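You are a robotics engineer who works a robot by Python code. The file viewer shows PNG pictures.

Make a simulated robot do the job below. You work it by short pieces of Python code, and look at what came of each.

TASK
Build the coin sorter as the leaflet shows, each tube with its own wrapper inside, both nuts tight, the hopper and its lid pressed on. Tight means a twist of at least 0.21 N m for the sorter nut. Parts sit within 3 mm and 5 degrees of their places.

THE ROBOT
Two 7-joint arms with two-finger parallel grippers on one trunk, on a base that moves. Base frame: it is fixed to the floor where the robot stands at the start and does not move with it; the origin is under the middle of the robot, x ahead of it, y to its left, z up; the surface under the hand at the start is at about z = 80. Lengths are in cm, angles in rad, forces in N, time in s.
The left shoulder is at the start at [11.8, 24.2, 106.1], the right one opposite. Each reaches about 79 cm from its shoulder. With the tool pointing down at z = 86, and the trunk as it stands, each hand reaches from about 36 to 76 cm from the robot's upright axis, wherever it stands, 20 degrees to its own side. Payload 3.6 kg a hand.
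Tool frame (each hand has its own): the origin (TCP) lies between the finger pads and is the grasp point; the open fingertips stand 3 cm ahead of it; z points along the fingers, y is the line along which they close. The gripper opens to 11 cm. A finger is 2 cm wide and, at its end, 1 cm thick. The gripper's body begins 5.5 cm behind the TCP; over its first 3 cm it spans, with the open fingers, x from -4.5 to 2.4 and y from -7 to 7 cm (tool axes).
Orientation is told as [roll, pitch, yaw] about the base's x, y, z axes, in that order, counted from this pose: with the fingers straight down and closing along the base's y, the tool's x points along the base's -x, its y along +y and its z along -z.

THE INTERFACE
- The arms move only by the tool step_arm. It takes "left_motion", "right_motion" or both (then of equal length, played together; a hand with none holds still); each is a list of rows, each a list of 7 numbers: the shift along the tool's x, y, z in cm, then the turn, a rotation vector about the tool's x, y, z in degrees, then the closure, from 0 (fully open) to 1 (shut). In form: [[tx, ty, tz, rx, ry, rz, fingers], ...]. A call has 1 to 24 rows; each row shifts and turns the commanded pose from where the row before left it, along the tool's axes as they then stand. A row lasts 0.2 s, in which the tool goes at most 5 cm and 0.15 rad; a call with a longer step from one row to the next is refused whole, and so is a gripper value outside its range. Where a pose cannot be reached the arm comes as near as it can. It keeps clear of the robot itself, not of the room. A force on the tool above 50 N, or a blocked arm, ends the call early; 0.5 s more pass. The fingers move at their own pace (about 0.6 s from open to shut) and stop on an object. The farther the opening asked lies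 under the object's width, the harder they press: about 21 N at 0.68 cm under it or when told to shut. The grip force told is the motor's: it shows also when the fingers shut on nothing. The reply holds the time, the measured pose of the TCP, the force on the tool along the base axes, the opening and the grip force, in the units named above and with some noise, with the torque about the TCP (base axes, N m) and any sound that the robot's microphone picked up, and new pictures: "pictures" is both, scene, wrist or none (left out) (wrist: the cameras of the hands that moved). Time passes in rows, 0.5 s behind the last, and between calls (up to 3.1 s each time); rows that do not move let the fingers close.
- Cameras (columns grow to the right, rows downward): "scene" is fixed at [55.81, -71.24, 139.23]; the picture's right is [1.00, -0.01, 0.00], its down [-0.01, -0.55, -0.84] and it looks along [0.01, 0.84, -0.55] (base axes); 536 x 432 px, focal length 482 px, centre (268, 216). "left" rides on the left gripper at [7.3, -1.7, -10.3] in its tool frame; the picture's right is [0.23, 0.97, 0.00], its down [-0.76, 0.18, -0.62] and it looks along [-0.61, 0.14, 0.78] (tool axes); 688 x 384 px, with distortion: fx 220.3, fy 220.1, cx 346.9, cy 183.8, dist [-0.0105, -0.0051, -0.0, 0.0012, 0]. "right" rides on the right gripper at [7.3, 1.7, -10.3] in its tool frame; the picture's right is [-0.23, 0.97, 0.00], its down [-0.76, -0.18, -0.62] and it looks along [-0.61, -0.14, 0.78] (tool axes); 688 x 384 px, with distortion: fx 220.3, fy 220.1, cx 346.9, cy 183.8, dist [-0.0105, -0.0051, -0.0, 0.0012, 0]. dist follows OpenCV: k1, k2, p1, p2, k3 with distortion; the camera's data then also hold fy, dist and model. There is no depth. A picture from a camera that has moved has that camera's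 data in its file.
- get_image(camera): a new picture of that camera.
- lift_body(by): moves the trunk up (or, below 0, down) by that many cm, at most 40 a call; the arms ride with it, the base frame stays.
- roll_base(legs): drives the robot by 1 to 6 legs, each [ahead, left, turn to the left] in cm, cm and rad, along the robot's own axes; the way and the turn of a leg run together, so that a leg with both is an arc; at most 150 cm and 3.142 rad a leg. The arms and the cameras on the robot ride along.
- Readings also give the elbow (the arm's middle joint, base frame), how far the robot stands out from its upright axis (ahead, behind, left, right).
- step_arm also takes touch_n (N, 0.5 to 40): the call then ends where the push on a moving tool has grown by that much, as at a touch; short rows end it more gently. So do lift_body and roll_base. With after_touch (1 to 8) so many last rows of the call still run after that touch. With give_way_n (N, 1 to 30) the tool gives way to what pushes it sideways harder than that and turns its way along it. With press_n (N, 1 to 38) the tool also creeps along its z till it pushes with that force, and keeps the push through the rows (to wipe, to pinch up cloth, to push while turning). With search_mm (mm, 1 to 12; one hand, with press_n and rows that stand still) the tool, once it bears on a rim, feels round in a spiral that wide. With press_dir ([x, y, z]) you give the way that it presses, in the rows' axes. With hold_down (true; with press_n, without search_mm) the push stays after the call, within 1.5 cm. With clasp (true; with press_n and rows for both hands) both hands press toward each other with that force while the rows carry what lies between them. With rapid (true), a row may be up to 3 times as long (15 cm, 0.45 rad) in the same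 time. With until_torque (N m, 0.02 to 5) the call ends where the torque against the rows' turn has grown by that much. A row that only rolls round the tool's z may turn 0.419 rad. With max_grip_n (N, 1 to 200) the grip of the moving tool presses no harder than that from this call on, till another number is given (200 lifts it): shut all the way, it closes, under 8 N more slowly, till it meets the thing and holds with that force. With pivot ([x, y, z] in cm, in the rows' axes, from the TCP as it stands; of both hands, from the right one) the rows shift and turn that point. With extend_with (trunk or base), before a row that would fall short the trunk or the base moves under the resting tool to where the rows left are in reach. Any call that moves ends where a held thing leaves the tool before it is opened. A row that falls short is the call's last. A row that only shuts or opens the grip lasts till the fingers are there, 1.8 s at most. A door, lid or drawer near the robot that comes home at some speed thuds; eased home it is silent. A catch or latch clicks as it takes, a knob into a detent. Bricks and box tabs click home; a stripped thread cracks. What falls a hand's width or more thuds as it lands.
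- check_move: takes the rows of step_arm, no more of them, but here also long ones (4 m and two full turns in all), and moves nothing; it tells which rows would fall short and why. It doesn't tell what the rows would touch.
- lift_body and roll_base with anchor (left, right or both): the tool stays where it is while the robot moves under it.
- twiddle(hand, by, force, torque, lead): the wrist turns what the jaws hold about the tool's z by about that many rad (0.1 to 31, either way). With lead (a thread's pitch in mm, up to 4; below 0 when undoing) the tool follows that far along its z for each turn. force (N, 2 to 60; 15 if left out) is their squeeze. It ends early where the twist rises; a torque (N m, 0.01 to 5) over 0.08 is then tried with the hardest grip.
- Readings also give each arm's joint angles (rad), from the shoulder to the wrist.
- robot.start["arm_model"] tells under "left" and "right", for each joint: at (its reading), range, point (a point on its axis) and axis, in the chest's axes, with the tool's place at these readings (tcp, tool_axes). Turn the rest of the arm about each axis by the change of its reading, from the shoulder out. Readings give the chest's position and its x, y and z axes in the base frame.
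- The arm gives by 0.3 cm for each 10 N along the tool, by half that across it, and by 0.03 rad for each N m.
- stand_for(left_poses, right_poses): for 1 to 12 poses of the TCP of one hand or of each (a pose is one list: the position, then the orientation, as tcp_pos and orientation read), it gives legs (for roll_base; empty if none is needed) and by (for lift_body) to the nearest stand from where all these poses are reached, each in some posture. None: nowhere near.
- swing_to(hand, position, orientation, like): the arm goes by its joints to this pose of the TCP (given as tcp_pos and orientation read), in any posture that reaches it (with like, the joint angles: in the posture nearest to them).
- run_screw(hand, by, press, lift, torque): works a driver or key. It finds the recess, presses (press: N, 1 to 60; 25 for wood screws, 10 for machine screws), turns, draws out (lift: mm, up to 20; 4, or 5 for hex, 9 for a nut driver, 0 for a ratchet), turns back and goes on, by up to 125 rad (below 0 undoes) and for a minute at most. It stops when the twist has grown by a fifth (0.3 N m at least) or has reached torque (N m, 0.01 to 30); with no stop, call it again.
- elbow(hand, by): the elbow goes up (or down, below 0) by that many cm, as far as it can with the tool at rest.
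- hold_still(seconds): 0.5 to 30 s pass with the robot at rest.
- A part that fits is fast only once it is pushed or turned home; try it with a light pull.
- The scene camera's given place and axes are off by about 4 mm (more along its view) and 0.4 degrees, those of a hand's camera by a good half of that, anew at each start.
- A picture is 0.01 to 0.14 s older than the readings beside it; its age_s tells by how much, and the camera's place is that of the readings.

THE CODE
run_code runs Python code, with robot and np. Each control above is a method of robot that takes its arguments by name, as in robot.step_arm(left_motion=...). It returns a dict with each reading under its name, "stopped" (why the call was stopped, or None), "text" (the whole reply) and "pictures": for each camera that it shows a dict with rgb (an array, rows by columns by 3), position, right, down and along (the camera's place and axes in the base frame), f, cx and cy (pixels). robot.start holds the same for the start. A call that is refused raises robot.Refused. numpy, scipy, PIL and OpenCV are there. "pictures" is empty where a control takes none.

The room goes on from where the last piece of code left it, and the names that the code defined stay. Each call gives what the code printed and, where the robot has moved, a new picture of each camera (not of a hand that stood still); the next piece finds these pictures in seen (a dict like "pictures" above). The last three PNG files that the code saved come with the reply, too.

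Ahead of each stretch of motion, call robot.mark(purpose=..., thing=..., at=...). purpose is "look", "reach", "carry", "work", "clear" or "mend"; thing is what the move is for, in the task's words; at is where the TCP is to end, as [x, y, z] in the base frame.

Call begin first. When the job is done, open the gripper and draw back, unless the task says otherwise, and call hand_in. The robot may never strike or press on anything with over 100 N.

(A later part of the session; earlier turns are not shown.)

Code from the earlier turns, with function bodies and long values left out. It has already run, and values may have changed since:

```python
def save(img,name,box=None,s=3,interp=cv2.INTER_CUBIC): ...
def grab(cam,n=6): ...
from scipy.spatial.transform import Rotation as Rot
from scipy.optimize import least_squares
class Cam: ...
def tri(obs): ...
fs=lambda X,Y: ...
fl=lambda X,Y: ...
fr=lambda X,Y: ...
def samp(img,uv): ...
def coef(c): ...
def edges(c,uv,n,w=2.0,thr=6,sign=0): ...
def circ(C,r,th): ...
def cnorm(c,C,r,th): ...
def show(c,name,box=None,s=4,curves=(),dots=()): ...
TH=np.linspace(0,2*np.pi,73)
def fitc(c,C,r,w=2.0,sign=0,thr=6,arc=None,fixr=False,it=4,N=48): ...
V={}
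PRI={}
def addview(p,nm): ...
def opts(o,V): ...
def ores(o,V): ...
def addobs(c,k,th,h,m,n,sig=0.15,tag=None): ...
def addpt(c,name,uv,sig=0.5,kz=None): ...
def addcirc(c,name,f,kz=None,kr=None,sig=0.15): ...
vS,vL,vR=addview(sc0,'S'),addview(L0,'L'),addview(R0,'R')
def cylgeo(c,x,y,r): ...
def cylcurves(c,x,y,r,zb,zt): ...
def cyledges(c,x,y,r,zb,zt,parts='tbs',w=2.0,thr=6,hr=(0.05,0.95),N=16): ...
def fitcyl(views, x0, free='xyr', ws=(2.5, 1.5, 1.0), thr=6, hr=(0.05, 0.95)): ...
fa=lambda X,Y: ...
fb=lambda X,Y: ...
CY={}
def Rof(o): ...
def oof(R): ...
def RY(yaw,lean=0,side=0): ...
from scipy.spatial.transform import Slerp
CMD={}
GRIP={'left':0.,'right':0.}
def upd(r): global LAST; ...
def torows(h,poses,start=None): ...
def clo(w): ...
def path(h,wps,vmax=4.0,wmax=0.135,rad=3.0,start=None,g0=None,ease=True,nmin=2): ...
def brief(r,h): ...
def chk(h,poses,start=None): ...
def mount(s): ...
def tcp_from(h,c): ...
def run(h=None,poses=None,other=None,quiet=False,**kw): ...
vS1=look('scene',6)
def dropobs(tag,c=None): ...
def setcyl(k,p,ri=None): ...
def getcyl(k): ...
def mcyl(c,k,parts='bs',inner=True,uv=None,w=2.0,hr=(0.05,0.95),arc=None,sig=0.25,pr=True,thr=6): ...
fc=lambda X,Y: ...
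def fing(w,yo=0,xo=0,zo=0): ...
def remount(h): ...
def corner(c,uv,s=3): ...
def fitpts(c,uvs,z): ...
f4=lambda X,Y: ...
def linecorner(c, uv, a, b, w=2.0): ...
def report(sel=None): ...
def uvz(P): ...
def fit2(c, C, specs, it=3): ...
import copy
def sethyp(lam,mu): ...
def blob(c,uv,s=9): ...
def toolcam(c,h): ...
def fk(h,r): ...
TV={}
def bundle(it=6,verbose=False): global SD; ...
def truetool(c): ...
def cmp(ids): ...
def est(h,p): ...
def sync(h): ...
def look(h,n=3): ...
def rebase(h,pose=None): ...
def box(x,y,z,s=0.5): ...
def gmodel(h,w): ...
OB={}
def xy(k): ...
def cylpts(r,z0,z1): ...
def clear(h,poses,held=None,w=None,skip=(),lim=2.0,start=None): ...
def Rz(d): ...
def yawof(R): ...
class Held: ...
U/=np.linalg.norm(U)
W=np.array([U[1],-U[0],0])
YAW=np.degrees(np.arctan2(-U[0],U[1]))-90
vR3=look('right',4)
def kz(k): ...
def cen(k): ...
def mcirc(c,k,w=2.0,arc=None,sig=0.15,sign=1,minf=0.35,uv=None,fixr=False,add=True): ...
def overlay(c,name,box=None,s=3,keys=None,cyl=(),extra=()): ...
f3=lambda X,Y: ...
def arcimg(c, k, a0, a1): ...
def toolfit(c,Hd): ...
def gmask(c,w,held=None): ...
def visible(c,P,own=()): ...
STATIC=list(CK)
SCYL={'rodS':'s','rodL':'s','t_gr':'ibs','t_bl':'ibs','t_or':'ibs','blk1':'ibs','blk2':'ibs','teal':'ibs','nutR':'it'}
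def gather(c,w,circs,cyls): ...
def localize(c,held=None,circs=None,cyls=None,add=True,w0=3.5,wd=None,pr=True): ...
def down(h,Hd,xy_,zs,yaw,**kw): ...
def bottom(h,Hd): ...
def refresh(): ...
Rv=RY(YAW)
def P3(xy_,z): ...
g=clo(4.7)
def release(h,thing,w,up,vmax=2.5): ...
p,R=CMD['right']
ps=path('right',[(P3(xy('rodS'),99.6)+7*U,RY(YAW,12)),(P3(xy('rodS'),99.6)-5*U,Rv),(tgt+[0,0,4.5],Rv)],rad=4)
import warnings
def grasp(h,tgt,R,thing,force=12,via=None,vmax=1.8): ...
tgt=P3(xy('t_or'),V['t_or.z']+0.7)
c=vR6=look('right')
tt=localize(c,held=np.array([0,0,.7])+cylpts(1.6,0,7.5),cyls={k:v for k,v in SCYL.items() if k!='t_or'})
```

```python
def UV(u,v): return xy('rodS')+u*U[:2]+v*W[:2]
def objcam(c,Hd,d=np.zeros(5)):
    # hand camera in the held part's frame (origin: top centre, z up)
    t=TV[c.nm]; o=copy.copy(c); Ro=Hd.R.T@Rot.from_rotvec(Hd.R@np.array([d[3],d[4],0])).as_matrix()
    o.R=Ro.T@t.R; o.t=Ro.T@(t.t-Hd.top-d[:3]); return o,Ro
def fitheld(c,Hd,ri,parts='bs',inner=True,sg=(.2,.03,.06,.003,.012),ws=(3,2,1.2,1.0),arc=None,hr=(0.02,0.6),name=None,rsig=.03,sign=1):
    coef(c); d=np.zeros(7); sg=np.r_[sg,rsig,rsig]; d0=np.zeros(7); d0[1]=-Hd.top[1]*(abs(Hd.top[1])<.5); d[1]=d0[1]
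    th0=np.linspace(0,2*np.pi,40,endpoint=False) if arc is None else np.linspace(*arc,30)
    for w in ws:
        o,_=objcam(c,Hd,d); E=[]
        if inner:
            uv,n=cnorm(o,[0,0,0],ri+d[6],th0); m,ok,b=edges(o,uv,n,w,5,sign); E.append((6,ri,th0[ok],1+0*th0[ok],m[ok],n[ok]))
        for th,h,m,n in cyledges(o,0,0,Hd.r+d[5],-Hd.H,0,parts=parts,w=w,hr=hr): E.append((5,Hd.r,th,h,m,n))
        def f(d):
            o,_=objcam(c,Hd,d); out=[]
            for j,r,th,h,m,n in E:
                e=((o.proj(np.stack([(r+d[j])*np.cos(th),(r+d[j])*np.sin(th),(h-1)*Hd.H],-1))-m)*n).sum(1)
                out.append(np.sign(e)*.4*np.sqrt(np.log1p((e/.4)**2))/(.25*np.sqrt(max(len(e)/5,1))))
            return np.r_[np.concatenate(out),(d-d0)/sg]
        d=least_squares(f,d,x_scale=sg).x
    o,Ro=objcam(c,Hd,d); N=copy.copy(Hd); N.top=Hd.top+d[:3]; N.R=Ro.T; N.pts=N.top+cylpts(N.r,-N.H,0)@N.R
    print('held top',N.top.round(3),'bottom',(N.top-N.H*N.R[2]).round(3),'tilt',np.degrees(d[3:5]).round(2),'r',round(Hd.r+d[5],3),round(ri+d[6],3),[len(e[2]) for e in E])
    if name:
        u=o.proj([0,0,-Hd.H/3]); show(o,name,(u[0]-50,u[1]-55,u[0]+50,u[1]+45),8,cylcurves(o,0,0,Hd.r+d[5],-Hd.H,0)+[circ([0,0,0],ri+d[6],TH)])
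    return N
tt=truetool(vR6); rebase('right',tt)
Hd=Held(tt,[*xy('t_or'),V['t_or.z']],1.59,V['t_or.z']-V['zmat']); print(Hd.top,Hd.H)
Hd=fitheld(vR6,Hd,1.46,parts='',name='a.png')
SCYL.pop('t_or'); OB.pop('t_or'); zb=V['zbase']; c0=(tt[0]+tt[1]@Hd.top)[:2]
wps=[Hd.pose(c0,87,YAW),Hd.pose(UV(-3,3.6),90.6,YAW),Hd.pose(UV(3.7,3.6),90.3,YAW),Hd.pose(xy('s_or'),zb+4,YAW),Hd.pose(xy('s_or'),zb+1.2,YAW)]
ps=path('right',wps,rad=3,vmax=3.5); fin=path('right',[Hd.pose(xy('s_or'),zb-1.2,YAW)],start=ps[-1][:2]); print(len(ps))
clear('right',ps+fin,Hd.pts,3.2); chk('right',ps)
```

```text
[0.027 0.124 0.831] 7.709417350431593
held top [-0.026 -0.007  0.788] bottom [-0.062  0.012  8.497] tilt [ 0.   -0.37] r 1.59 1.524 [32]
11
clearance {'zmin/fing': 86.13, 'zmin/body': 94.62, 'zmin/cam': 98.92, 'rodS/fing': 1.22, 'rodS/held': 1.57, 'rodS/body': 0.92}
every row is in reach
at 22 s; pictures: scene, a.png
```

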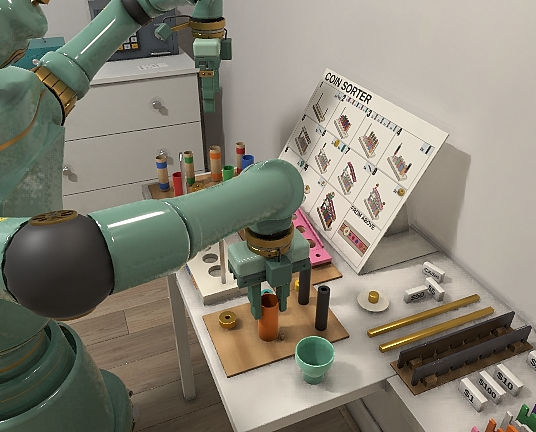

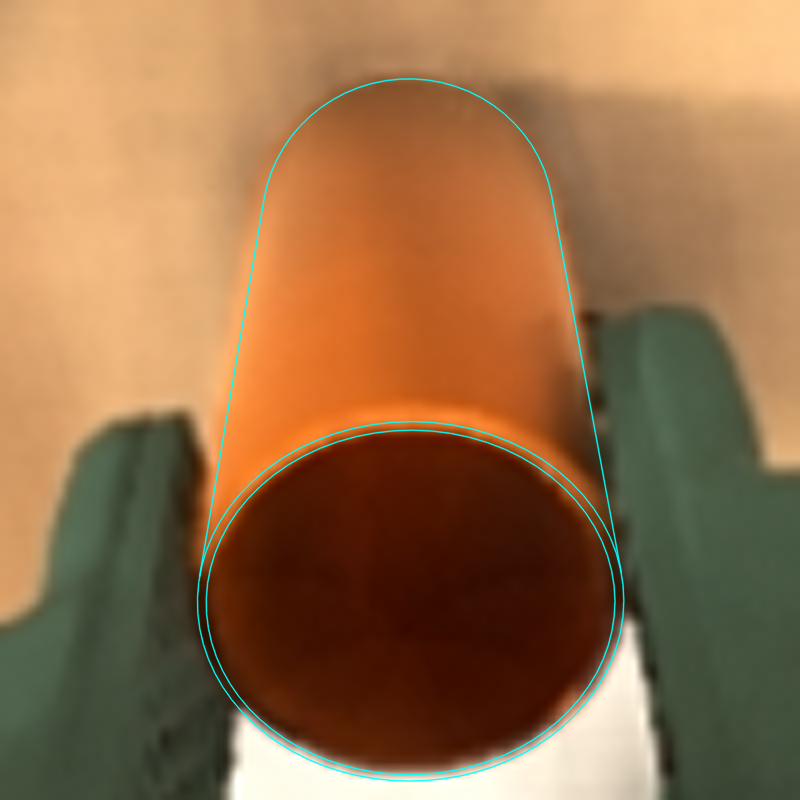

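```python
Hd=Held(tt,tt[0]+tt[1]@np.array([0.03,0,0.82]),1.6,V['t_or.z']-V['zmat'])
wps=[Hd.pose(c0,87,YAW),Hd.pose(UV(-3,3.6),90.6,YAW),Hd.pose(UV(3.7,3.6),90.3,YAW),Hd.pose(xy('s_or'),zb+4,YAW),Hd.pose(xy('s_or'),zb+1.0,YAW)]
ps=path('right',wps,rad=3,vmax=3.2)
robot.mark(purpose='carry',thing='orange tube',at=fin[-1][0].tolist())
r=run('right',ps)
c=vR7=look('right',4); tt=localize(c,Hd.pts)
H2=fitheld(c,Hd,1.44,parts='tbs',arc=arcimg(objcam(c,Hd)[0],np.zeros(3),-160,-20),name='b.png')
overlay(c,'a.png',(230,0,688,230),4,cyl=SCYL);
top,up=toolfit(c,H2); print(top-H2.H*up,xy('s_or'),up)
```

```text
right t 25.0 pos [48.16 -2.54 91.79] err [0.17 0.03 0.01] rot err [ 0.13 -0.01  0.17] F [-0.2, 0.1, 0.0] M [-0.01, 0.03, -0.03] w 3.16 g 12.9  
loc R 12 d [-0.03 -0.02 -0.07] sd [0.019 0.021 0.015] {'s_bl': (32, 0.23), 's_re': (15, 0.19), 'w0': (32, 0.2), 'w_bl': (13, 0.81), 'w_or': (20, 0.55), 'p0': (29, 0.39), 'blk1': (21, 0.27), 'nutR': (19, 0.18)}
held top [ 0.03 -0.    0.82] bottom [0.044 0.02  8.529] tilt [ 0. -0.] r 1.6 1.44 [30, 12, 16, 13, 14]
[48.087 -2.459 83.307] [47.973 -2.541] [-0.    -0.002  1.   ]
at 25 s; pictures: scene, right, b.png, a.png
```

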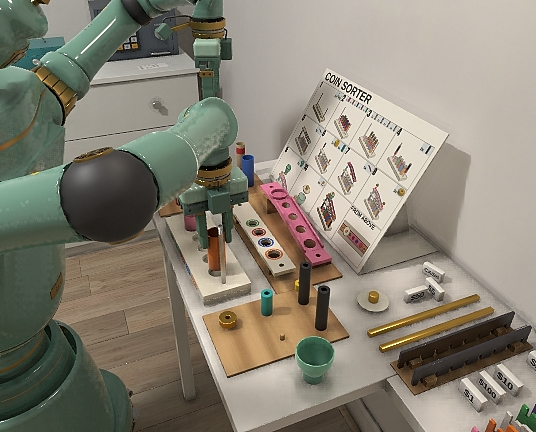

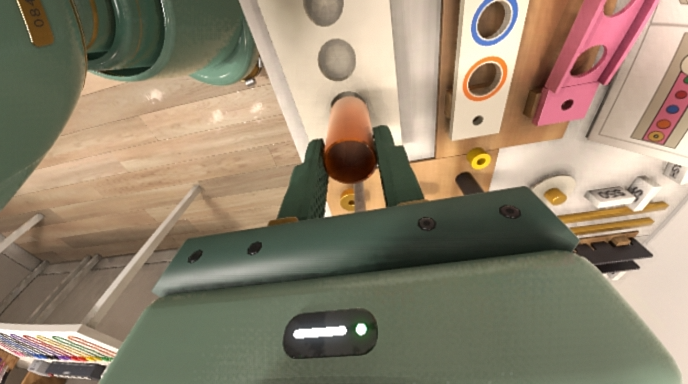

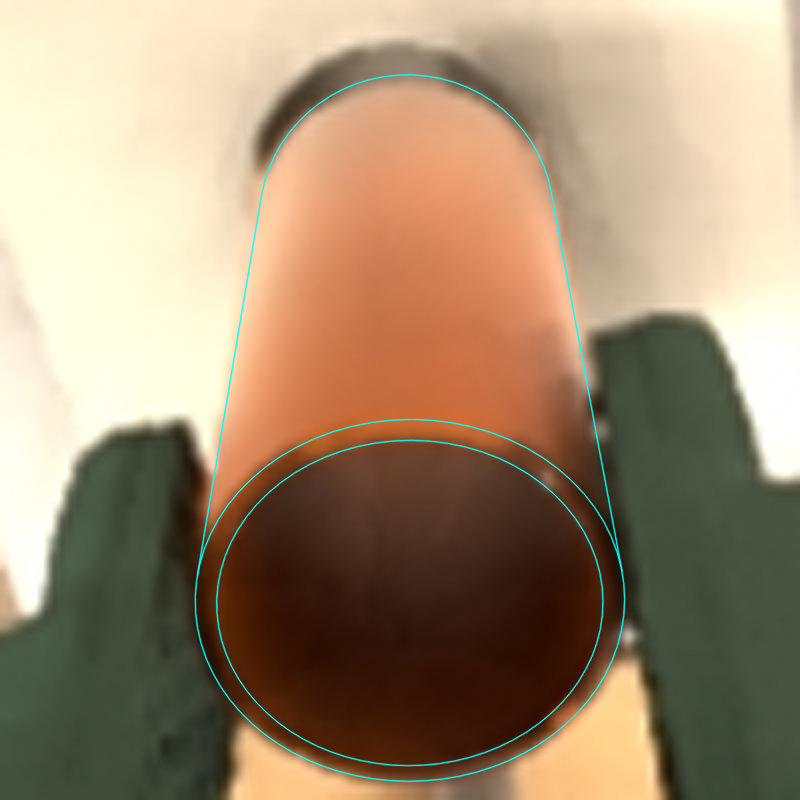

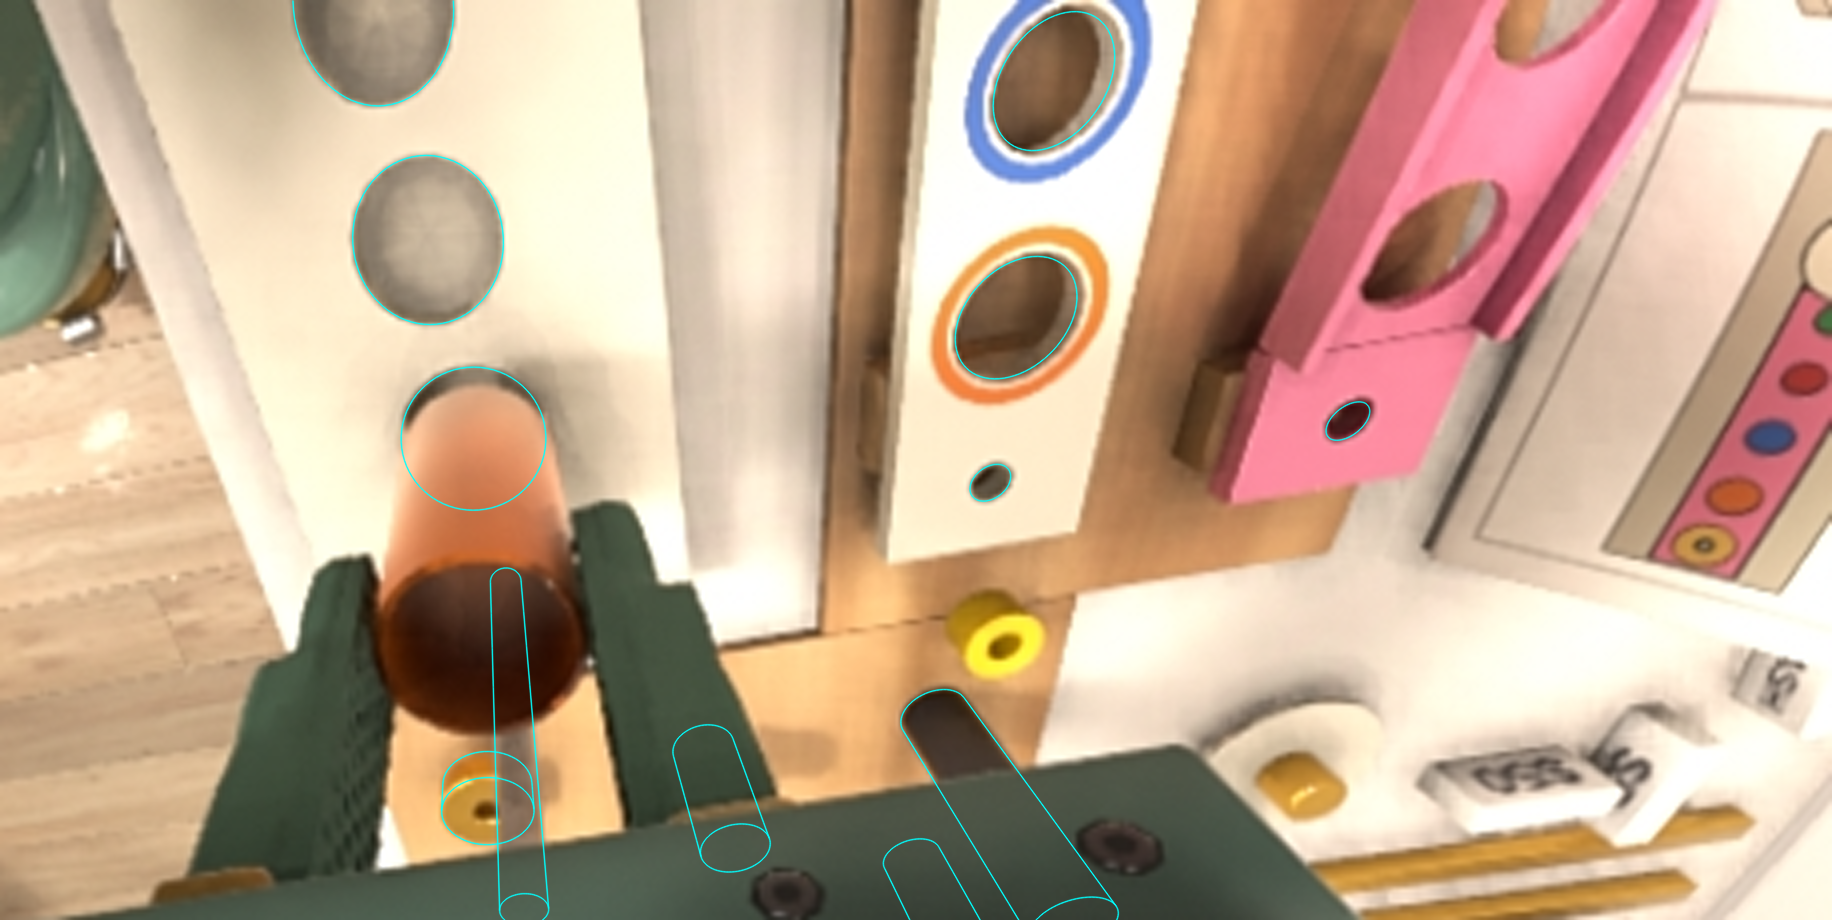

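```python
_ls=least_squares
def least_squares(f,x0,**kw):
    if 'loss' not in kw: kw.setdefault('method','lm')
    return _ls(f,np.where(np.abs(x0)<1e-6,0.,x0),**kw)
for k,ro in (('w_or',1.76),('w_bl',1.6),('w_re',1.5),('w_gr',1.42)):
    dropobs(k); V[k+'.r']=ro
for cc,ks in ((vL,['w_or','w_bl','w_re']),(vR,['w_or','w_gr']),(vS,['w_or','w_bl','w_re','w_gr']),(vR3,['w_gr']),(vR7,['w_or','w_bl'])):
    for k in ks: mcirc(cc,k,w=1.3,sig=.25,minf=.3)
bundle(5,True); report([vR7]); cmp([vR7.id])
H2=fitheld(c,Hd,1.45,parts='tbs',arc=arcimg(objcam(c,Hd)[0],np.zeros(3),-160,-20),name='b.png')
top,up=toolfit(c,H2); print(top-H2.H*up,xy('s_or'),up,V['s_or.r'])
```

```text
w_or d [ 0.05 -0.  ] r 1.76 1.76 rms 0.14 frac 1.0
w_bl d [0.02 0.  ] r 1.58 1.6 rms 0.13 frac 1.0
w_re d [-0.    0.01] r 1.48 1.5 rms 0.16 frac 0.94
w_or d [ 0.04 -0.  ] r 1.72 1.76 rms 0.09 frac 1.0
w_gr d [ 0.02 -0.  ] r 1.42 1.42 rms 0.09 frac 1.0
w_or d [0.04 0.04] r 1.75 1.76 rms 0.18 frac 0.85
w_bl d [0.02 0.05] r 1.59 1.6 rms 0.14 frac 0.96
w_re d [0.01 0.08] r 1.49 1.5 rms 0.17 frac 0.88
w_gr d [0.01 0.06] r 1.44 1.42 rms 0.19 frac 0.96
w_gr d [0.02 0.02] r 1.42 1.42 rms 0.1 frac 1.0
w_or d [0.07 0.01] r 1.73 1.76 rms 0.1 frac 1.0
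w_bl d [0.05 0.03] r 1.58 1.6 rms 0.11 frac 0.73
S [ 0.412 -0.051 -0.46 ] [ 0.035  0.182 -0.162] sd [0.092 0.09  0.13 ] [0.046 0.06  0.062]
L [-0.015  0.005  0.374] [-0.068 -0.132 -0.115] sd [0.025 0.043 0.079] [0.073 0.073 0.065]
R [-0.154  0.169  0.161] [-0.096 -0.069 -0.14 ] sd [0.018 0.039 0.064] [0.042 0.05  0.056]
chi2 649.6 n 219
R 12 [-0.044 -0.024 -0.037] {'s_bl': 0.12, 's_re': 0.16, 'w0': 0.05, 'p0': 0.09, 'blk1': 0.14, 'nutR': 0.12, 'w_or': 0.08, 'w_bl': 0.07}
R 12 seen [48.1  -2.52 91.81] read-seen [ 0.08 -0.04 -0.07] cam-seen [0.02 0.   0.06] rot read [ 0.08 -0.13 -0.02] rot cam [0.02 0.04 0.08]
held top [ 0.058 -0.003  0.843] bottom [-0.072 -0.014  8.552] tilt [ 0.23 -1.07] r 1.645 1.429 [30, 14, 16, 16, 15]
[48.105 -2.596 83.26 ] [47.979 -2.548] [-0.004  0.017  1.   ] 1.646396082313343
at 25 s; pictures: b.png
```

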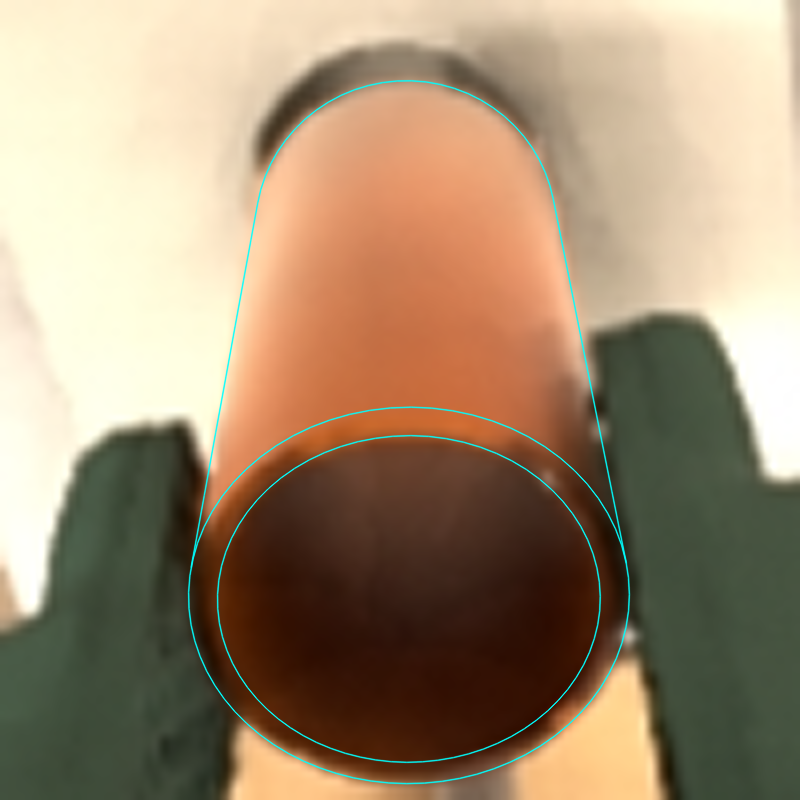

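```python
rebase('right',truetool(c)); zb=V['zbase']
ZS=np.array([.7,.4,.2,.05,-.1,-.3,-.55,-.8,-.97,-1.1,-1.22,-1.34,-1.46,-1.58])
r=down('right',Hd,xy('s_or'),zb+ZS,YAW,touch_n=3)
c=look('right',3); tt=localize(c,Hd.pts); top,up=toolfit(c,Hd); print(top-Hd.H*up-[*xy('s_or'),zb])
H2=fitheld(c,Hd,1.45,parts='t',arc=arcimg(objcam(c,Hd)[0],np.zeros(3),-160,-20),name='b.png',sg=(.2,.03,.1,.003,.003))
```

```text
right t 28.4 pos [48.14 -2.59 89.36] err [0. 0. 0.] rot err [0. 0. 0.] F [-0.2, -0.3, 1.7] M [0.0, 0.03, 0.01] w 3.16 g 12.0 STOP stopped in row 14 (right hand): the force on the tool changed by as much as was asked; the commanded pose now lies on the row's line, as far along as the tool got
loc R 13 d [-0.09  0.02 -0.03] sd [0.015 0.017 0.014] {'s_bl': (32, 0.09), 's_re': (15, 0.12), 'w0': (32, 0.14), 'w_bl': (21, 0.09), 'w_or': (32, 0.09), 'p0': (32, 0.09), 'rodS': (8, 0.58), 'blk1': (12, 0.18)}
[ 0.055 -0.025 -1.397]
held top [ 0.074 -0.002  0.817] bottom [0.084 0.02  8.526] tilt [-0.01 -0.03] r 1.63 1.421 [19, 14]
at 28 s; pictures: scene, right, b.png
```

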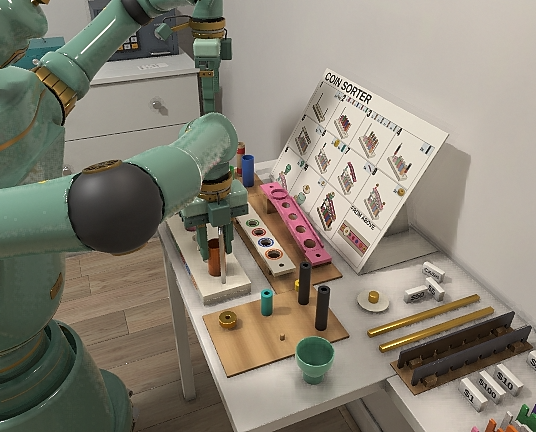

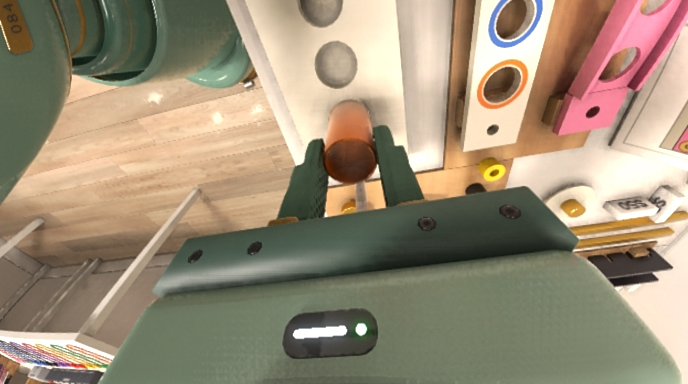

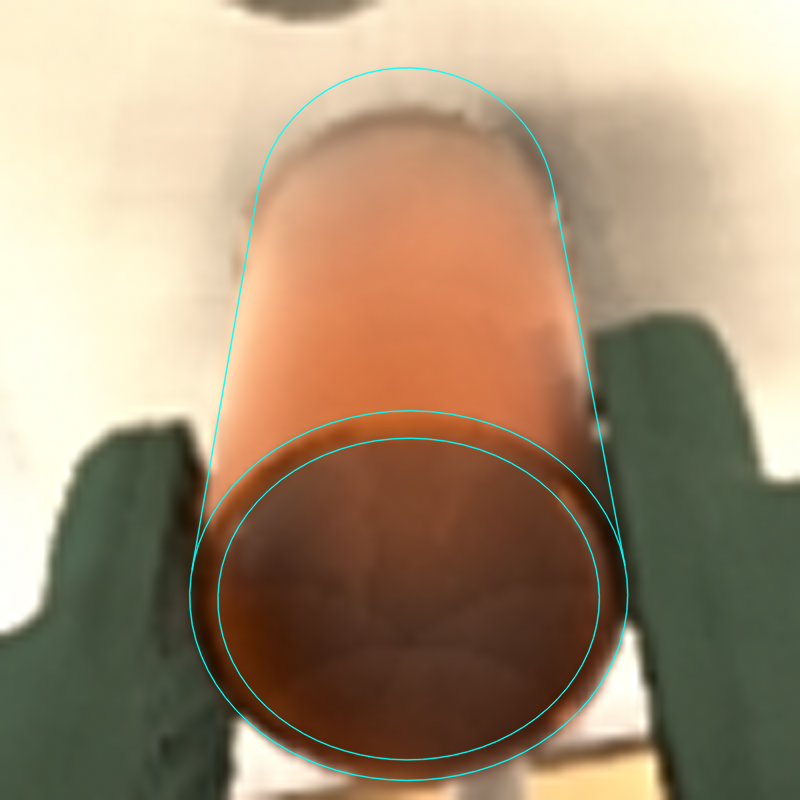

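```python
OB['t_or']=(*xy('s_or'),1.6,88.6); STATIC.remove('s_or')
d=vS.ray(np.array([448.5,133])); o=uvz(vS.t); du=np.array([d@U,d@W,d[2]]); T=o+du*(-5.7-o[0])/du[0]; print('leaflet top',T)
d=vS.ray(np.array([327,68.])); du=np.array([d@U,d@W,d[2]]); print(o+du*(T[2]-o[2])/du[2])
LN=np.array([0,-(T[2]-79.9),T[1]-25.0]); LN/=np.linalg.norm(LN)
def clear(h,poses,held=None,w=None,skip=(),lim=2.0,start=None):
    p,R=start or CMD[h]; res={}; g=GRIP[h]
    for q,Q,g2 in poses:
        sl=Slerp([0,1],Rot.from_matrix([R,Q]))
        for f in np.linspace(0,1,5)[1:]:
            pp=p+(q-p)*f; RR=sl(f).as_matrix(); M=gmodel(h,w if w is not None else 11*(1-(g+(g2-g)*f)))
            if held is not None: M['held']=held
            for part,P in M.items():
                X=pp+P@RR.T
                for k,(x,y,r,zt) in OB.items():
                    if k in skip: continue
                    a=np.hypot(X[:,0]-x,X[:,1]-y)-r; b=X[:,2]-zt
                    d=np.where((a>0)&(b>0),np.hypot(a,b),np.maximum(a,b)).min()
                    if d<res.get((k,part),lim): res[k,part]=round(float(d),2)
                D=X-[V['rodS.x'],V['rodS.y'],0]; Y=np.c_[D@U,D@W,D[:,2]]; m=(Y[:,0]>-7)&(Y[:,0]<36)&(Y[:,2]<T[2]+1)
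                if m.any():
                    d=((Y[m]-[0,25,79.9])@LN).min()
                    if d<res.get(('leaflet',part),lim+1): res['leaflet',part]=round(float(d),2)
                if part=='fing': res['zmin',part]=round(min(res.get(('zmin',part),999),float(X[:,2].min())),2)
        p,R,g=q,Q,g2
    print('clearance',{k[0]+'/'+k[1]:v for k,v in res.items()})
release('right','orange tube',4.4,9.6,vmax=3.5)
tb=P3(xy('blk2'),V['blk2.z']+6.5)
pr_=path('right',[(tb+[0,0,3]+5*U,Rv,clo(3.6)),(tb,Rv,clo(3.4))],rad=4); clear('right',pr_)
tgt=P3(xy('t_bl'),V['t_bl.z']+0.7)
pl_=path('left',[(tgt+[0,0,10],RY(YAW+8),clo(4.8)),(tgt+[0,0,4.5],Rv,clo(4.4))],rad=4); clear('left',pl_+[(tgt,Rv,clo(4.4))]); chk('left',pl_); print(len(pr_),len(pl_))
robot.mark(purpose='reach',thing='blue tube',at=tgt.tolist())
r=run('left',pl_,other=('right',pr_))
c=vL1=look('left',4); overlay(c,'a.png',(0,0,688,260),2.6,cyl=list(SCYL)+[CY[k]+[.25,-.15,0,0,0] for k in ['t_re','p_or','p_re','p_bl','p_gr','nutL']]);
```

```text
leaflet top [ -5.7    39.907 106.355]
[ 35.823  39.886 106.355]
clearance {'zmin/fing': 92.2, 'rodS/fing': 1.14}
clearance {'zmin/fing': 85.77, 't_bl/fing': 0.76, 't_gr/fing': 1.85}
every row is in reach
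8 11
left t 33.4 pos [52.88 32.73 93.23] err [-0.12 -0.05 -0.04] rot err [0.05 0.07 0.07] F [-0.3, 0.4, 0.0] M [-0.01, 0.0, 0.01] w 4.4 g 0.1  
right t 33.4 pos [ 65.79 -14.93  95.25] err [-0.15  0.06  0.05] rot err [-0.12  0.17  0.06] F [-0.2, 0.5, 0.6] M [0.02, 0.03, 0.01] w 3.44 g 0.1
at 33 s; pictures: scene, right, left, a.png
```

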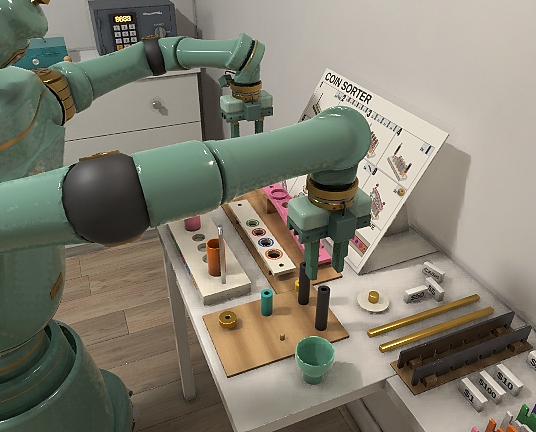

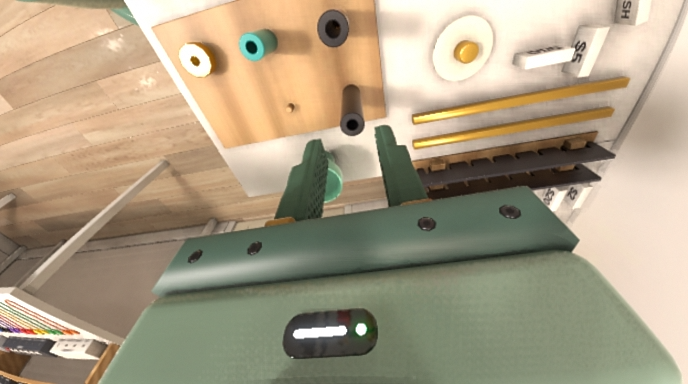

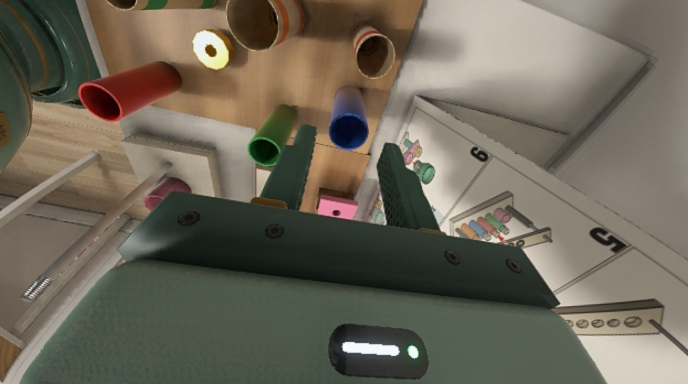

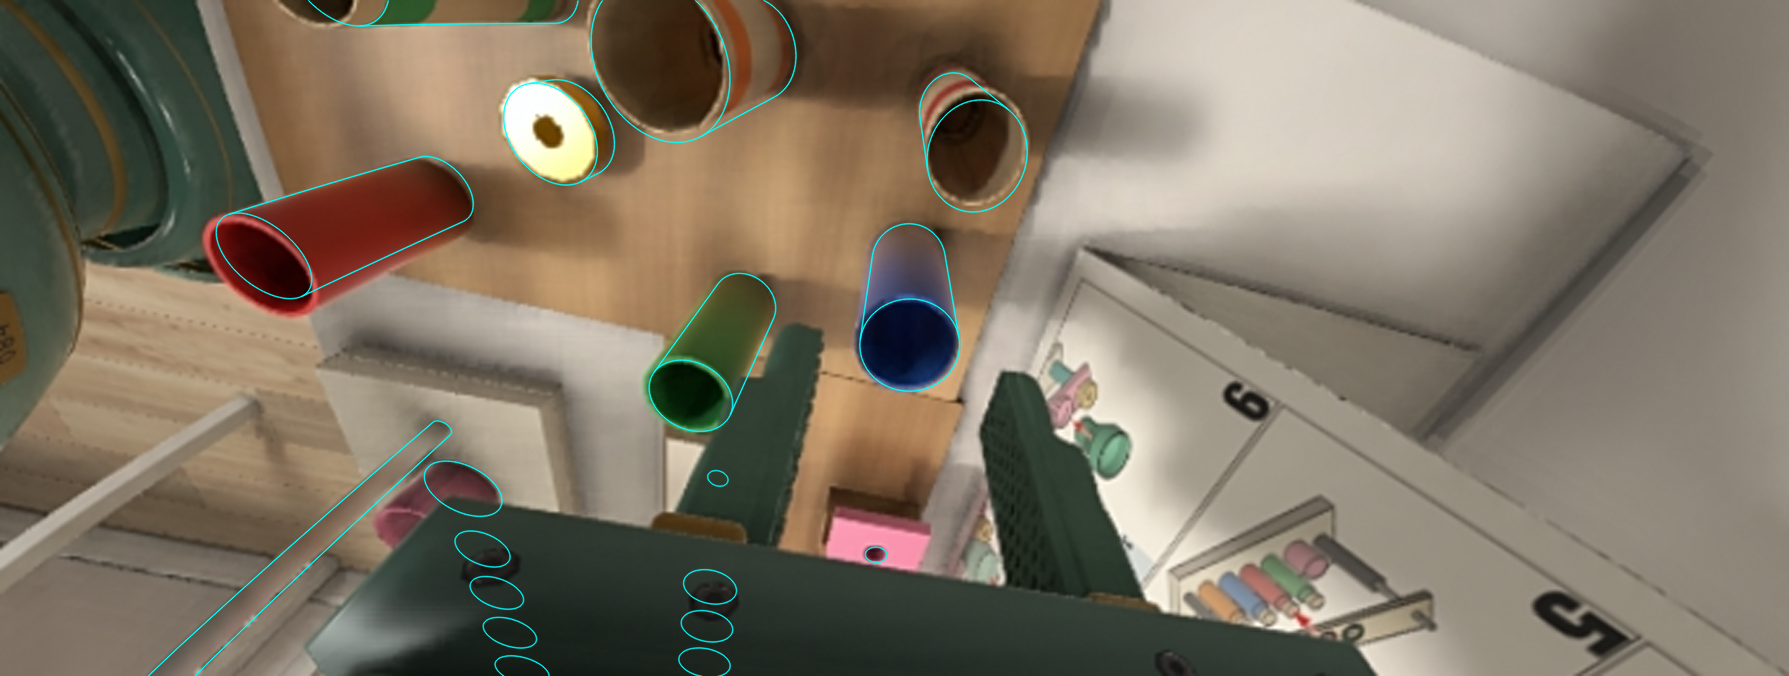

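```python
f26=lambda X,Y:np.array([X/2.6-.5,Y/2.6-.5])
tt=localize(vL1)
for k in ['p_or','p_re','p_bl','p_gr']:
    setcyl(k,[CY[k][0]+.25,CY[k][1]-.15,CY[k][2],80.46,89.3],CY[k][2]-.07); PRI[k+'.zb']=(80.46,.1)
setcyl('t_re',[*tri([(vS1,fa(226,1046)),(vL1,f26(262,264))])[0][:2],1.33,80.46,87.96],1.2)
setcyl('nutL',[*vL1.onz(f26(548,131),82.0)[:2],1.45,80.7,82.0],.38)
mcyl(vL1,'t_re',uv=f26(262,264)); mcyl(vS1,'t_re','bl',w=1.5)
mcyl(vL1,'nutL','t',w=1.5); mcyl(vL,'nutL','t',uv=fb(437,263),w=1.5)
mcyl(vL1,'p_or',uv=f26(662,55),w=2.5); mcyl(vL1,'p_re',uv=f26(976,149),w=2.5)
mcyl(vL,'p_or',uv=fb(718,658),w=2); mcyl(vL,'p_re',uv=fb(700,990),w=2); mcyl(vL,'p_gr',uv=fb(748,213),w=2)
for k in ['p_or','p_re','p_gr','p_bl']: mcyl(vS1,k,'s' if k=='p_re' else 'tbs',inner=False,w=2.5,hr=(0.3,0.95))
PRI['p_bl.z']=(89.3,.1)
bundle(8,True); report([vL1]); cmp([vL1.id])
for k in ['t_re','t_gr','t_bl','p_or','p_re','p_gr','p_bl','nutL']: print(k,getcyl(k).round(2),round(V[k+'.ri'],2),round(SD[k+'.x'],2),round(SD[k+'.y'],2))
SCYL.update({k:'ibs' for k in ['t_re','p_or','p_re','p_gr','p_bl']}); SCYL['nutL']='it'; refresh()
overlay(vL1,'a.png',(40,0,440,200),4,cyl=SCYL); overlay(vS1,'b.png',(145,135,265,215),10,cyl=SCYL,keys=[]);
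```

```text
loc L 14 d [0.11 0.02 0.01] sd [0.02  0.019 0.03 ] {'rodL': (18, 0.2), 't_gr': (42, 0.36), 't_bl': (60, 0.67)}
t_re L 14 in [37.52 24.25] 1.23 0.15 0.96 out [37.51 24.27  1.33] (0.19, 0.85)
t_re S 3 in [37.46 24.42] 1.15 0.18 0.81 out [37.63 24.41  1.33] (0.14, 0.87)
nutL L 14 in [40.92 29.62] 0.45 0.24 0.98 out [40.95 29.64  1.45] (0.3, 0.81)
nutL L 1 in [40.94 29.59] 0.41 0.18 1.0 out [40.89 29.62  1.45] (0.17, 0.88)
p_or L 14 in [44.98 35.32] 1.28 0.19 0.71 out [44.94 35.27  1.34] (0.25, 0.92)
p_re L 14 in [51.13 37.79] 1.02 0.22 1.0 out [51.2  37.83  1.07] (0.31, 0.77)
p_or L 1 in [44.95 35.34] 1.26 0.25 0.88 out [44.99 35.34  1.34] (0.18, 0.9)
p_re L 1 in [51.12 37.78] 1.03 0.13 1.0 out [51.15 37.78  1.07] (0.16, 0.85)
p_gr L 1 in [38.85 32.88] 0.95 0.21 1.0 out [38.84 32.95  1.04] (0.2, 0.88)
p_or S 3 out [44.96 35.46  1.31] (0.14, 0.9)
p_re S 3 out [51.12 37.65  1.03] (0.11, 0.85)
p_gr S 3 out [38.87 32.85  0.98] (0.2, 0.88)
p_bl S 3 out [32.73 30.48  1.16] (0.16, 0.95)
S [ 0.443 -0.036 -0.444] [ 0.029  0.161 -0.171] sd [0.087 0.085 0.12 ] [0.042 0.054 0.056]
L [-0.016 -0.02   0.399] [-0.118 -0.118 -0.121] sd [0.022 0.039 0.067] [0.055 0.06  0.058]
R [-0.157  0.156  0.183] [-0.103 -0.059 -0.163] sd [0.017 0.036 0.051] [0.042 0.047 0.051]
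chi2 854.4 n 281
L 14 [0.077 0.004 0.015] {'rodL': 0.09, 't_gr': 0.28, 't_bl': 0.45, 't_re': 0.14, 'nutL': 0.26, 'p_or': 0.19, 'p_re': 0.24}
L 14 seen [52.96 32.76 93.23] read-seen [-0.06  0.03 -0.02] cam-seen [-0.11 -0.13  0.04] rot read [0.   0.05 0.02] rot cam [ 0.02  0.04 -0.  ]
t_re [37.57 24.3   1.32 80.52 87.99] 1.23 0.04 0.05
t_gr [48.59 27.45  1.26 80.51 87.99] 1.15 0.04 0.05
t_bl [52.98 32.77  1.45 80.57 88.05] 1.36 0.05 0.05
p_or [44.97 35.31  1.33 80.54 89.28] 1.28 0.05 0.05
p_re [51.11 37.78  1.06 80.45 89.24] 1.02 0.05 0.06
p_gr [38.83 32.89  1.02 80.47 89.2 ] 0.96 0.05 0.05
p_bl [32.73 30.41  1.17 80.48 89.28] 1.09 0.07 0.18
nutL [40.92 29.59  1.42 80.7  81.95] 0.44 0.04 0.05
at 33 s; pictures: a.png, b.png
```

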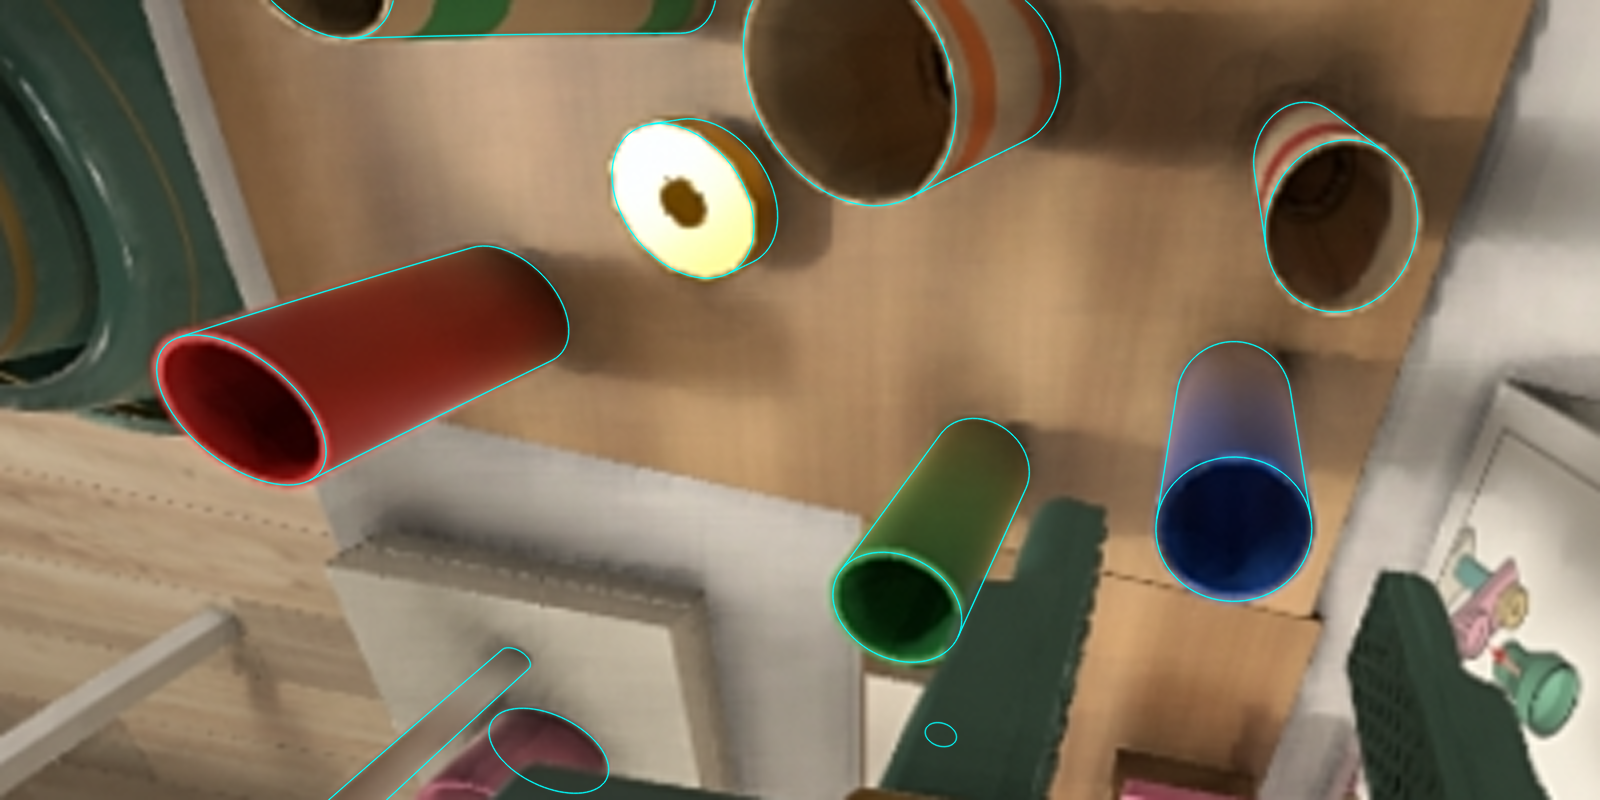

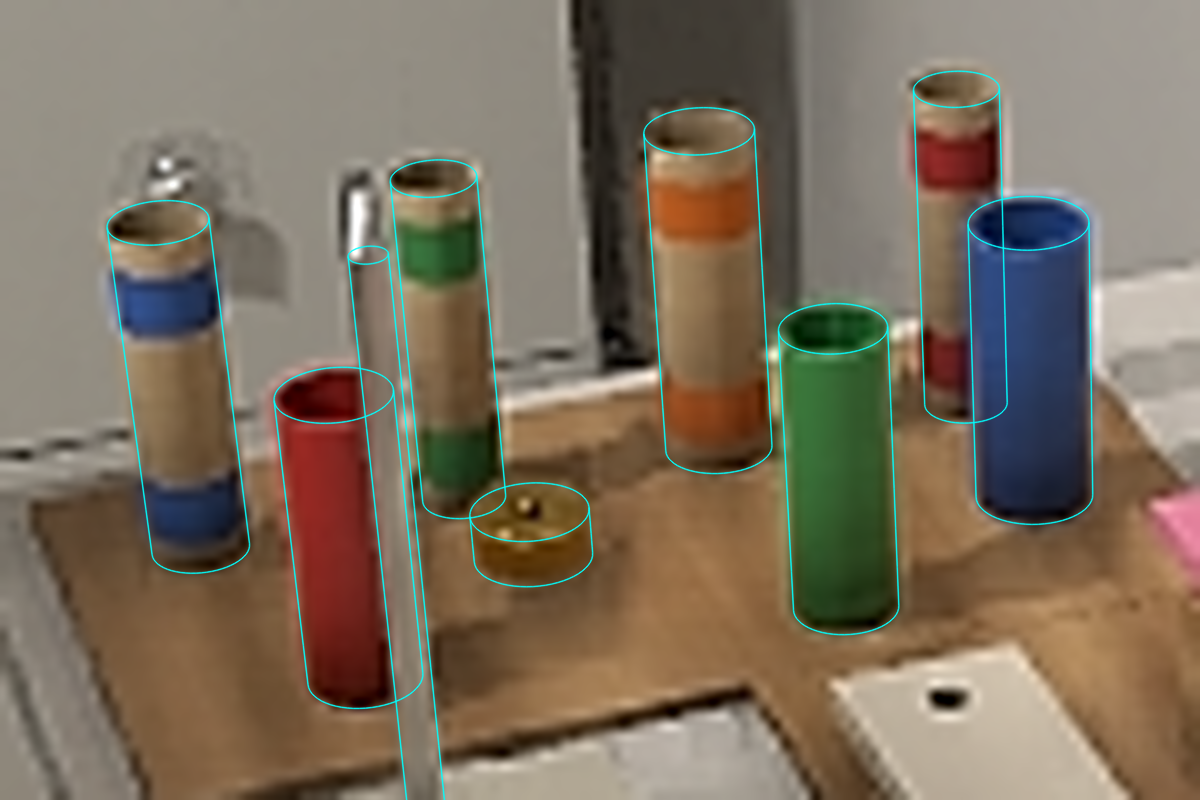

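```python
def but(k): return {a:b for a,b in SCYL.items() if a!=k}
def take(h,k,thing,r,H,dz=0.7,force=12,R=None,ri=None):
    R=Rv if R is None else R
    tgt=P3(xy(k),V[k+'.z']+dz); grasp(h,tgt,R,thing,force)
    c=look(h); tt=localize(c,held=np.array([0,0,dz])+cylpts(r,0,H),cyls=but(k)); print('seen-cmd',(tt[0]-CMD[h][0]).round(2))
    Hd=Held(tt,[*xy(k),V[k+'.z']],r,H); print('before',Hd.top.round(3)); Hd.top[1]=0; Hd.pts=Hd.top+cylpts(r,-H,0)@Hd.R
    SCYL.pop(k,None); OB.pop(k,None); rebase(h,tt); return Hd,c
rebase('left',truetool(vL1))
Hd,c=take('left','t_bl','blue tube',1.46,7.5)
H2=fitheld(c,Hd,1.3,parts='tbs',arc=arcimg(objcam(c,Hd)[0],np.zeros(3),-160,-20),name='b.png',sg=(.2,.03,.06,.002,.002))
def here(h,Hd): return (CMD[h][0]+CMD[h][1]@Hd.top)[:2]
zb=V['zbase']; c0=here('left',Hd)
wps=[Hd.pose(c0,88.5,YAW),Hd.pose(UV(22,11),90.2,YAW),Hd.pose(UV(11,1.5),90,YAW),Hd.pose(xy('s_bl'),89,YAW),Hd.pose(xy('s_bl'),zb+1.0,YAW)]
ps=path('left',wps,rad=4); fin=path('left',[Hd.pose(xy('s_bl'),zb-1.2,YAW)],start=ps[-1][:2]); print(len(ps))
clear('left',ps+fin,Hd.pts,2.95); chk('left',ps)
```

```text
left t 36.2 pos [52.67 32.83 88.82] err [-0.31  0.07  0.08] rot err [-0.03 -0.09  0.08] F [-0.4, 0.5, 1.9] M [0.04, 0.07, 0.0] w 2.85 g 12.3  
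loc L 15 d [0.04 0.11 0.  ] sd [0.007 0.009 0.009] {'rodL': (18, 0.14), 't_gr': (52, 0.37), 't_re': (79, 0.16), 'p_or': (45, 0.33), 'p_re': (74, 0.36), 'p_gr': (13, 0.86), 'nutL': (48, 0.3)}
seen-cmd [-0.22  0.01  0.15]
before [-0.09   0.198  0.852]
held top [-0.085  0.02   0.886] bottom [-0.083  0.01   8.386] tilt [-0.01 -0.12] r 1.485 1.317 [30, 11, 16, 14, 14]
14
clearance {'zmin/fing': 86.26, 't_gr/held': 1.4, 't_or/held': 1.06, 't_or/fing': 1.92}
every row is in reach
at 36 s; pictures: scene, left, b.png
```

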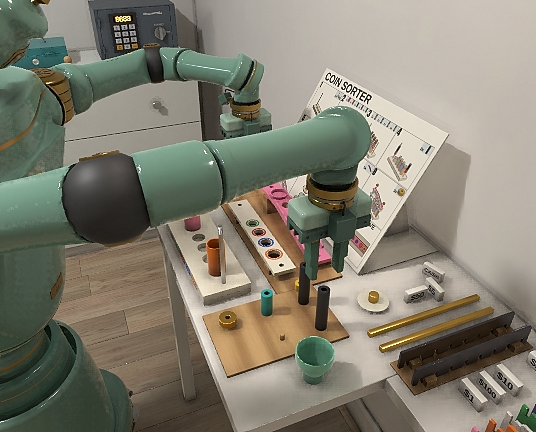

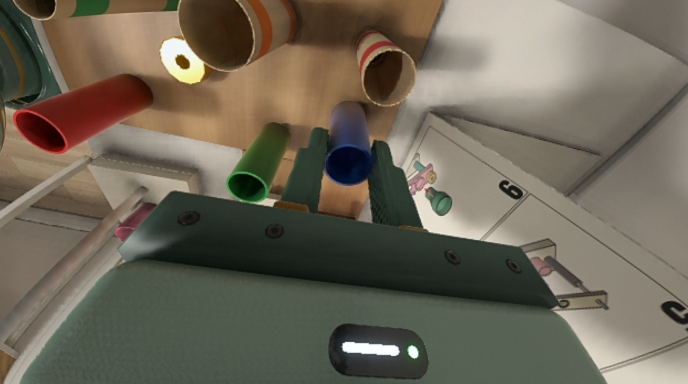

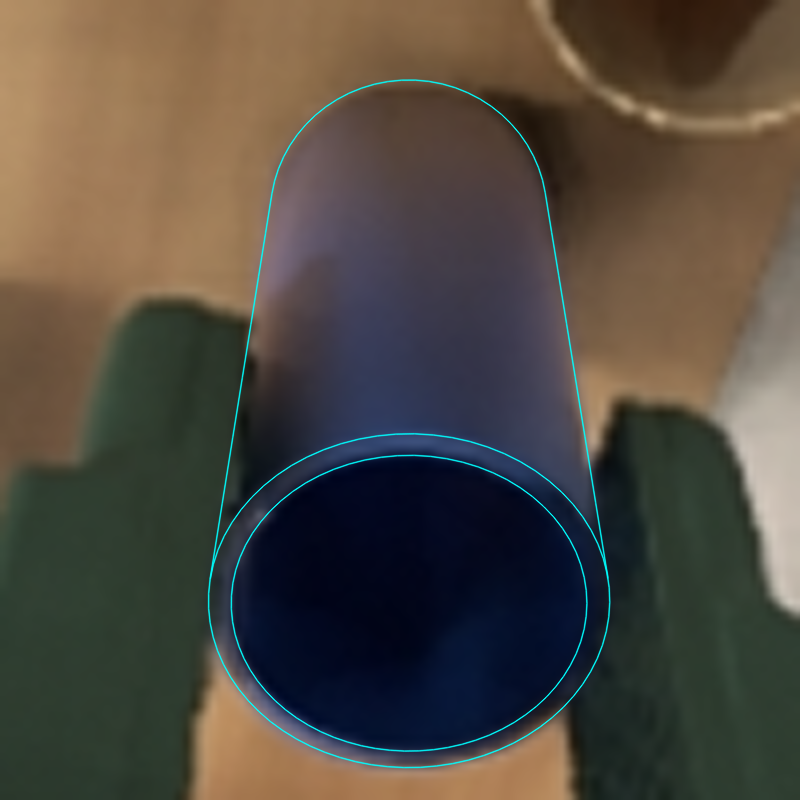

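```python
def offset(h,Hd,target,zref,n=3,pic=True,add=True,**kw):
    c=look(h,n); tt=localize(c,Hd.pts,add=add,**kw); top,up=toolfit(c,Hd); b=top-Hd.H*up
    print('bottom-target',(b-[*target,zref]).round(3),'tilt',np.degrees(up[:2]).round(2))
    if pic:
        u=c.proj(b); o,_=objcam(c,Hd)
        cur=[q@np.eye(3) for q in cylcurves(c,b[0],b[1],Hd.r,b[2],top[2])]
        overlay(c,'a.png',(u[0]-130,u[1]-100,u[0]+170,u[1]+110),4,keys=STATIC,cyl=SCYL,extra=cur)
    return c
wps=[Hd.pose(c0,89,YAW),Hd.pose(UV(22,11),90.2,YAW),Hd.pose(UV(11,1.5),90,YAW),Hd.pose(xy('s_bl'),89,YAW),Hd.pose(xy('s_bl'),zb+0.7,YAW)]
ps=path('left',wps,rad=4)
robot.mark(purpose='carry',thing='blue tube',at=fin[-1][0].tolist())
r=run('left',ps)
c=offset('left',Hd,xy('s_bl'),zb)
H2=fitheld(c,Hd,1.3,parts='tbs',arc=arcimg(objcam(c,Hd)[0],np.zeros(3),-160,-20),name='b.png',sg=(.2,.03,.06,.002,.008),rsig=.01)
```

```text
left t 39.3 pos [46.24  1.5  91.16] err [-0.08  0.18 -0.13] rot err [0.01 0.07 0.04] F [-0.3, -0.3, -0.5] M [-0.03, 0.0, 0.04] w 2.85 g 12.2  
loc L 16 d [-0.06  0.04  0.07] sd [0.018 0.021 0.018] {'s_re': (32, 0.26), 's_gr': (20, 0.21), 'w_gr': (32, 0.14), 'w_re': (32, 0.12), 'w_bl': (32, 0.14), 'w_or': (32, 0.08), 'p0': (32, 0.07)}
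bottom-target [-0.09   0.083  0.545] tilt [0.07 0.01]
held top [-0.048  0.047  0.857] bottom [-0.1    0.033  8.357] tilt [ 0.03 -0.53] r 1.459 1.299 [17, 8, 14, 11, 14]
at 39 s; pictures: scene, left, a.png, b.png
```

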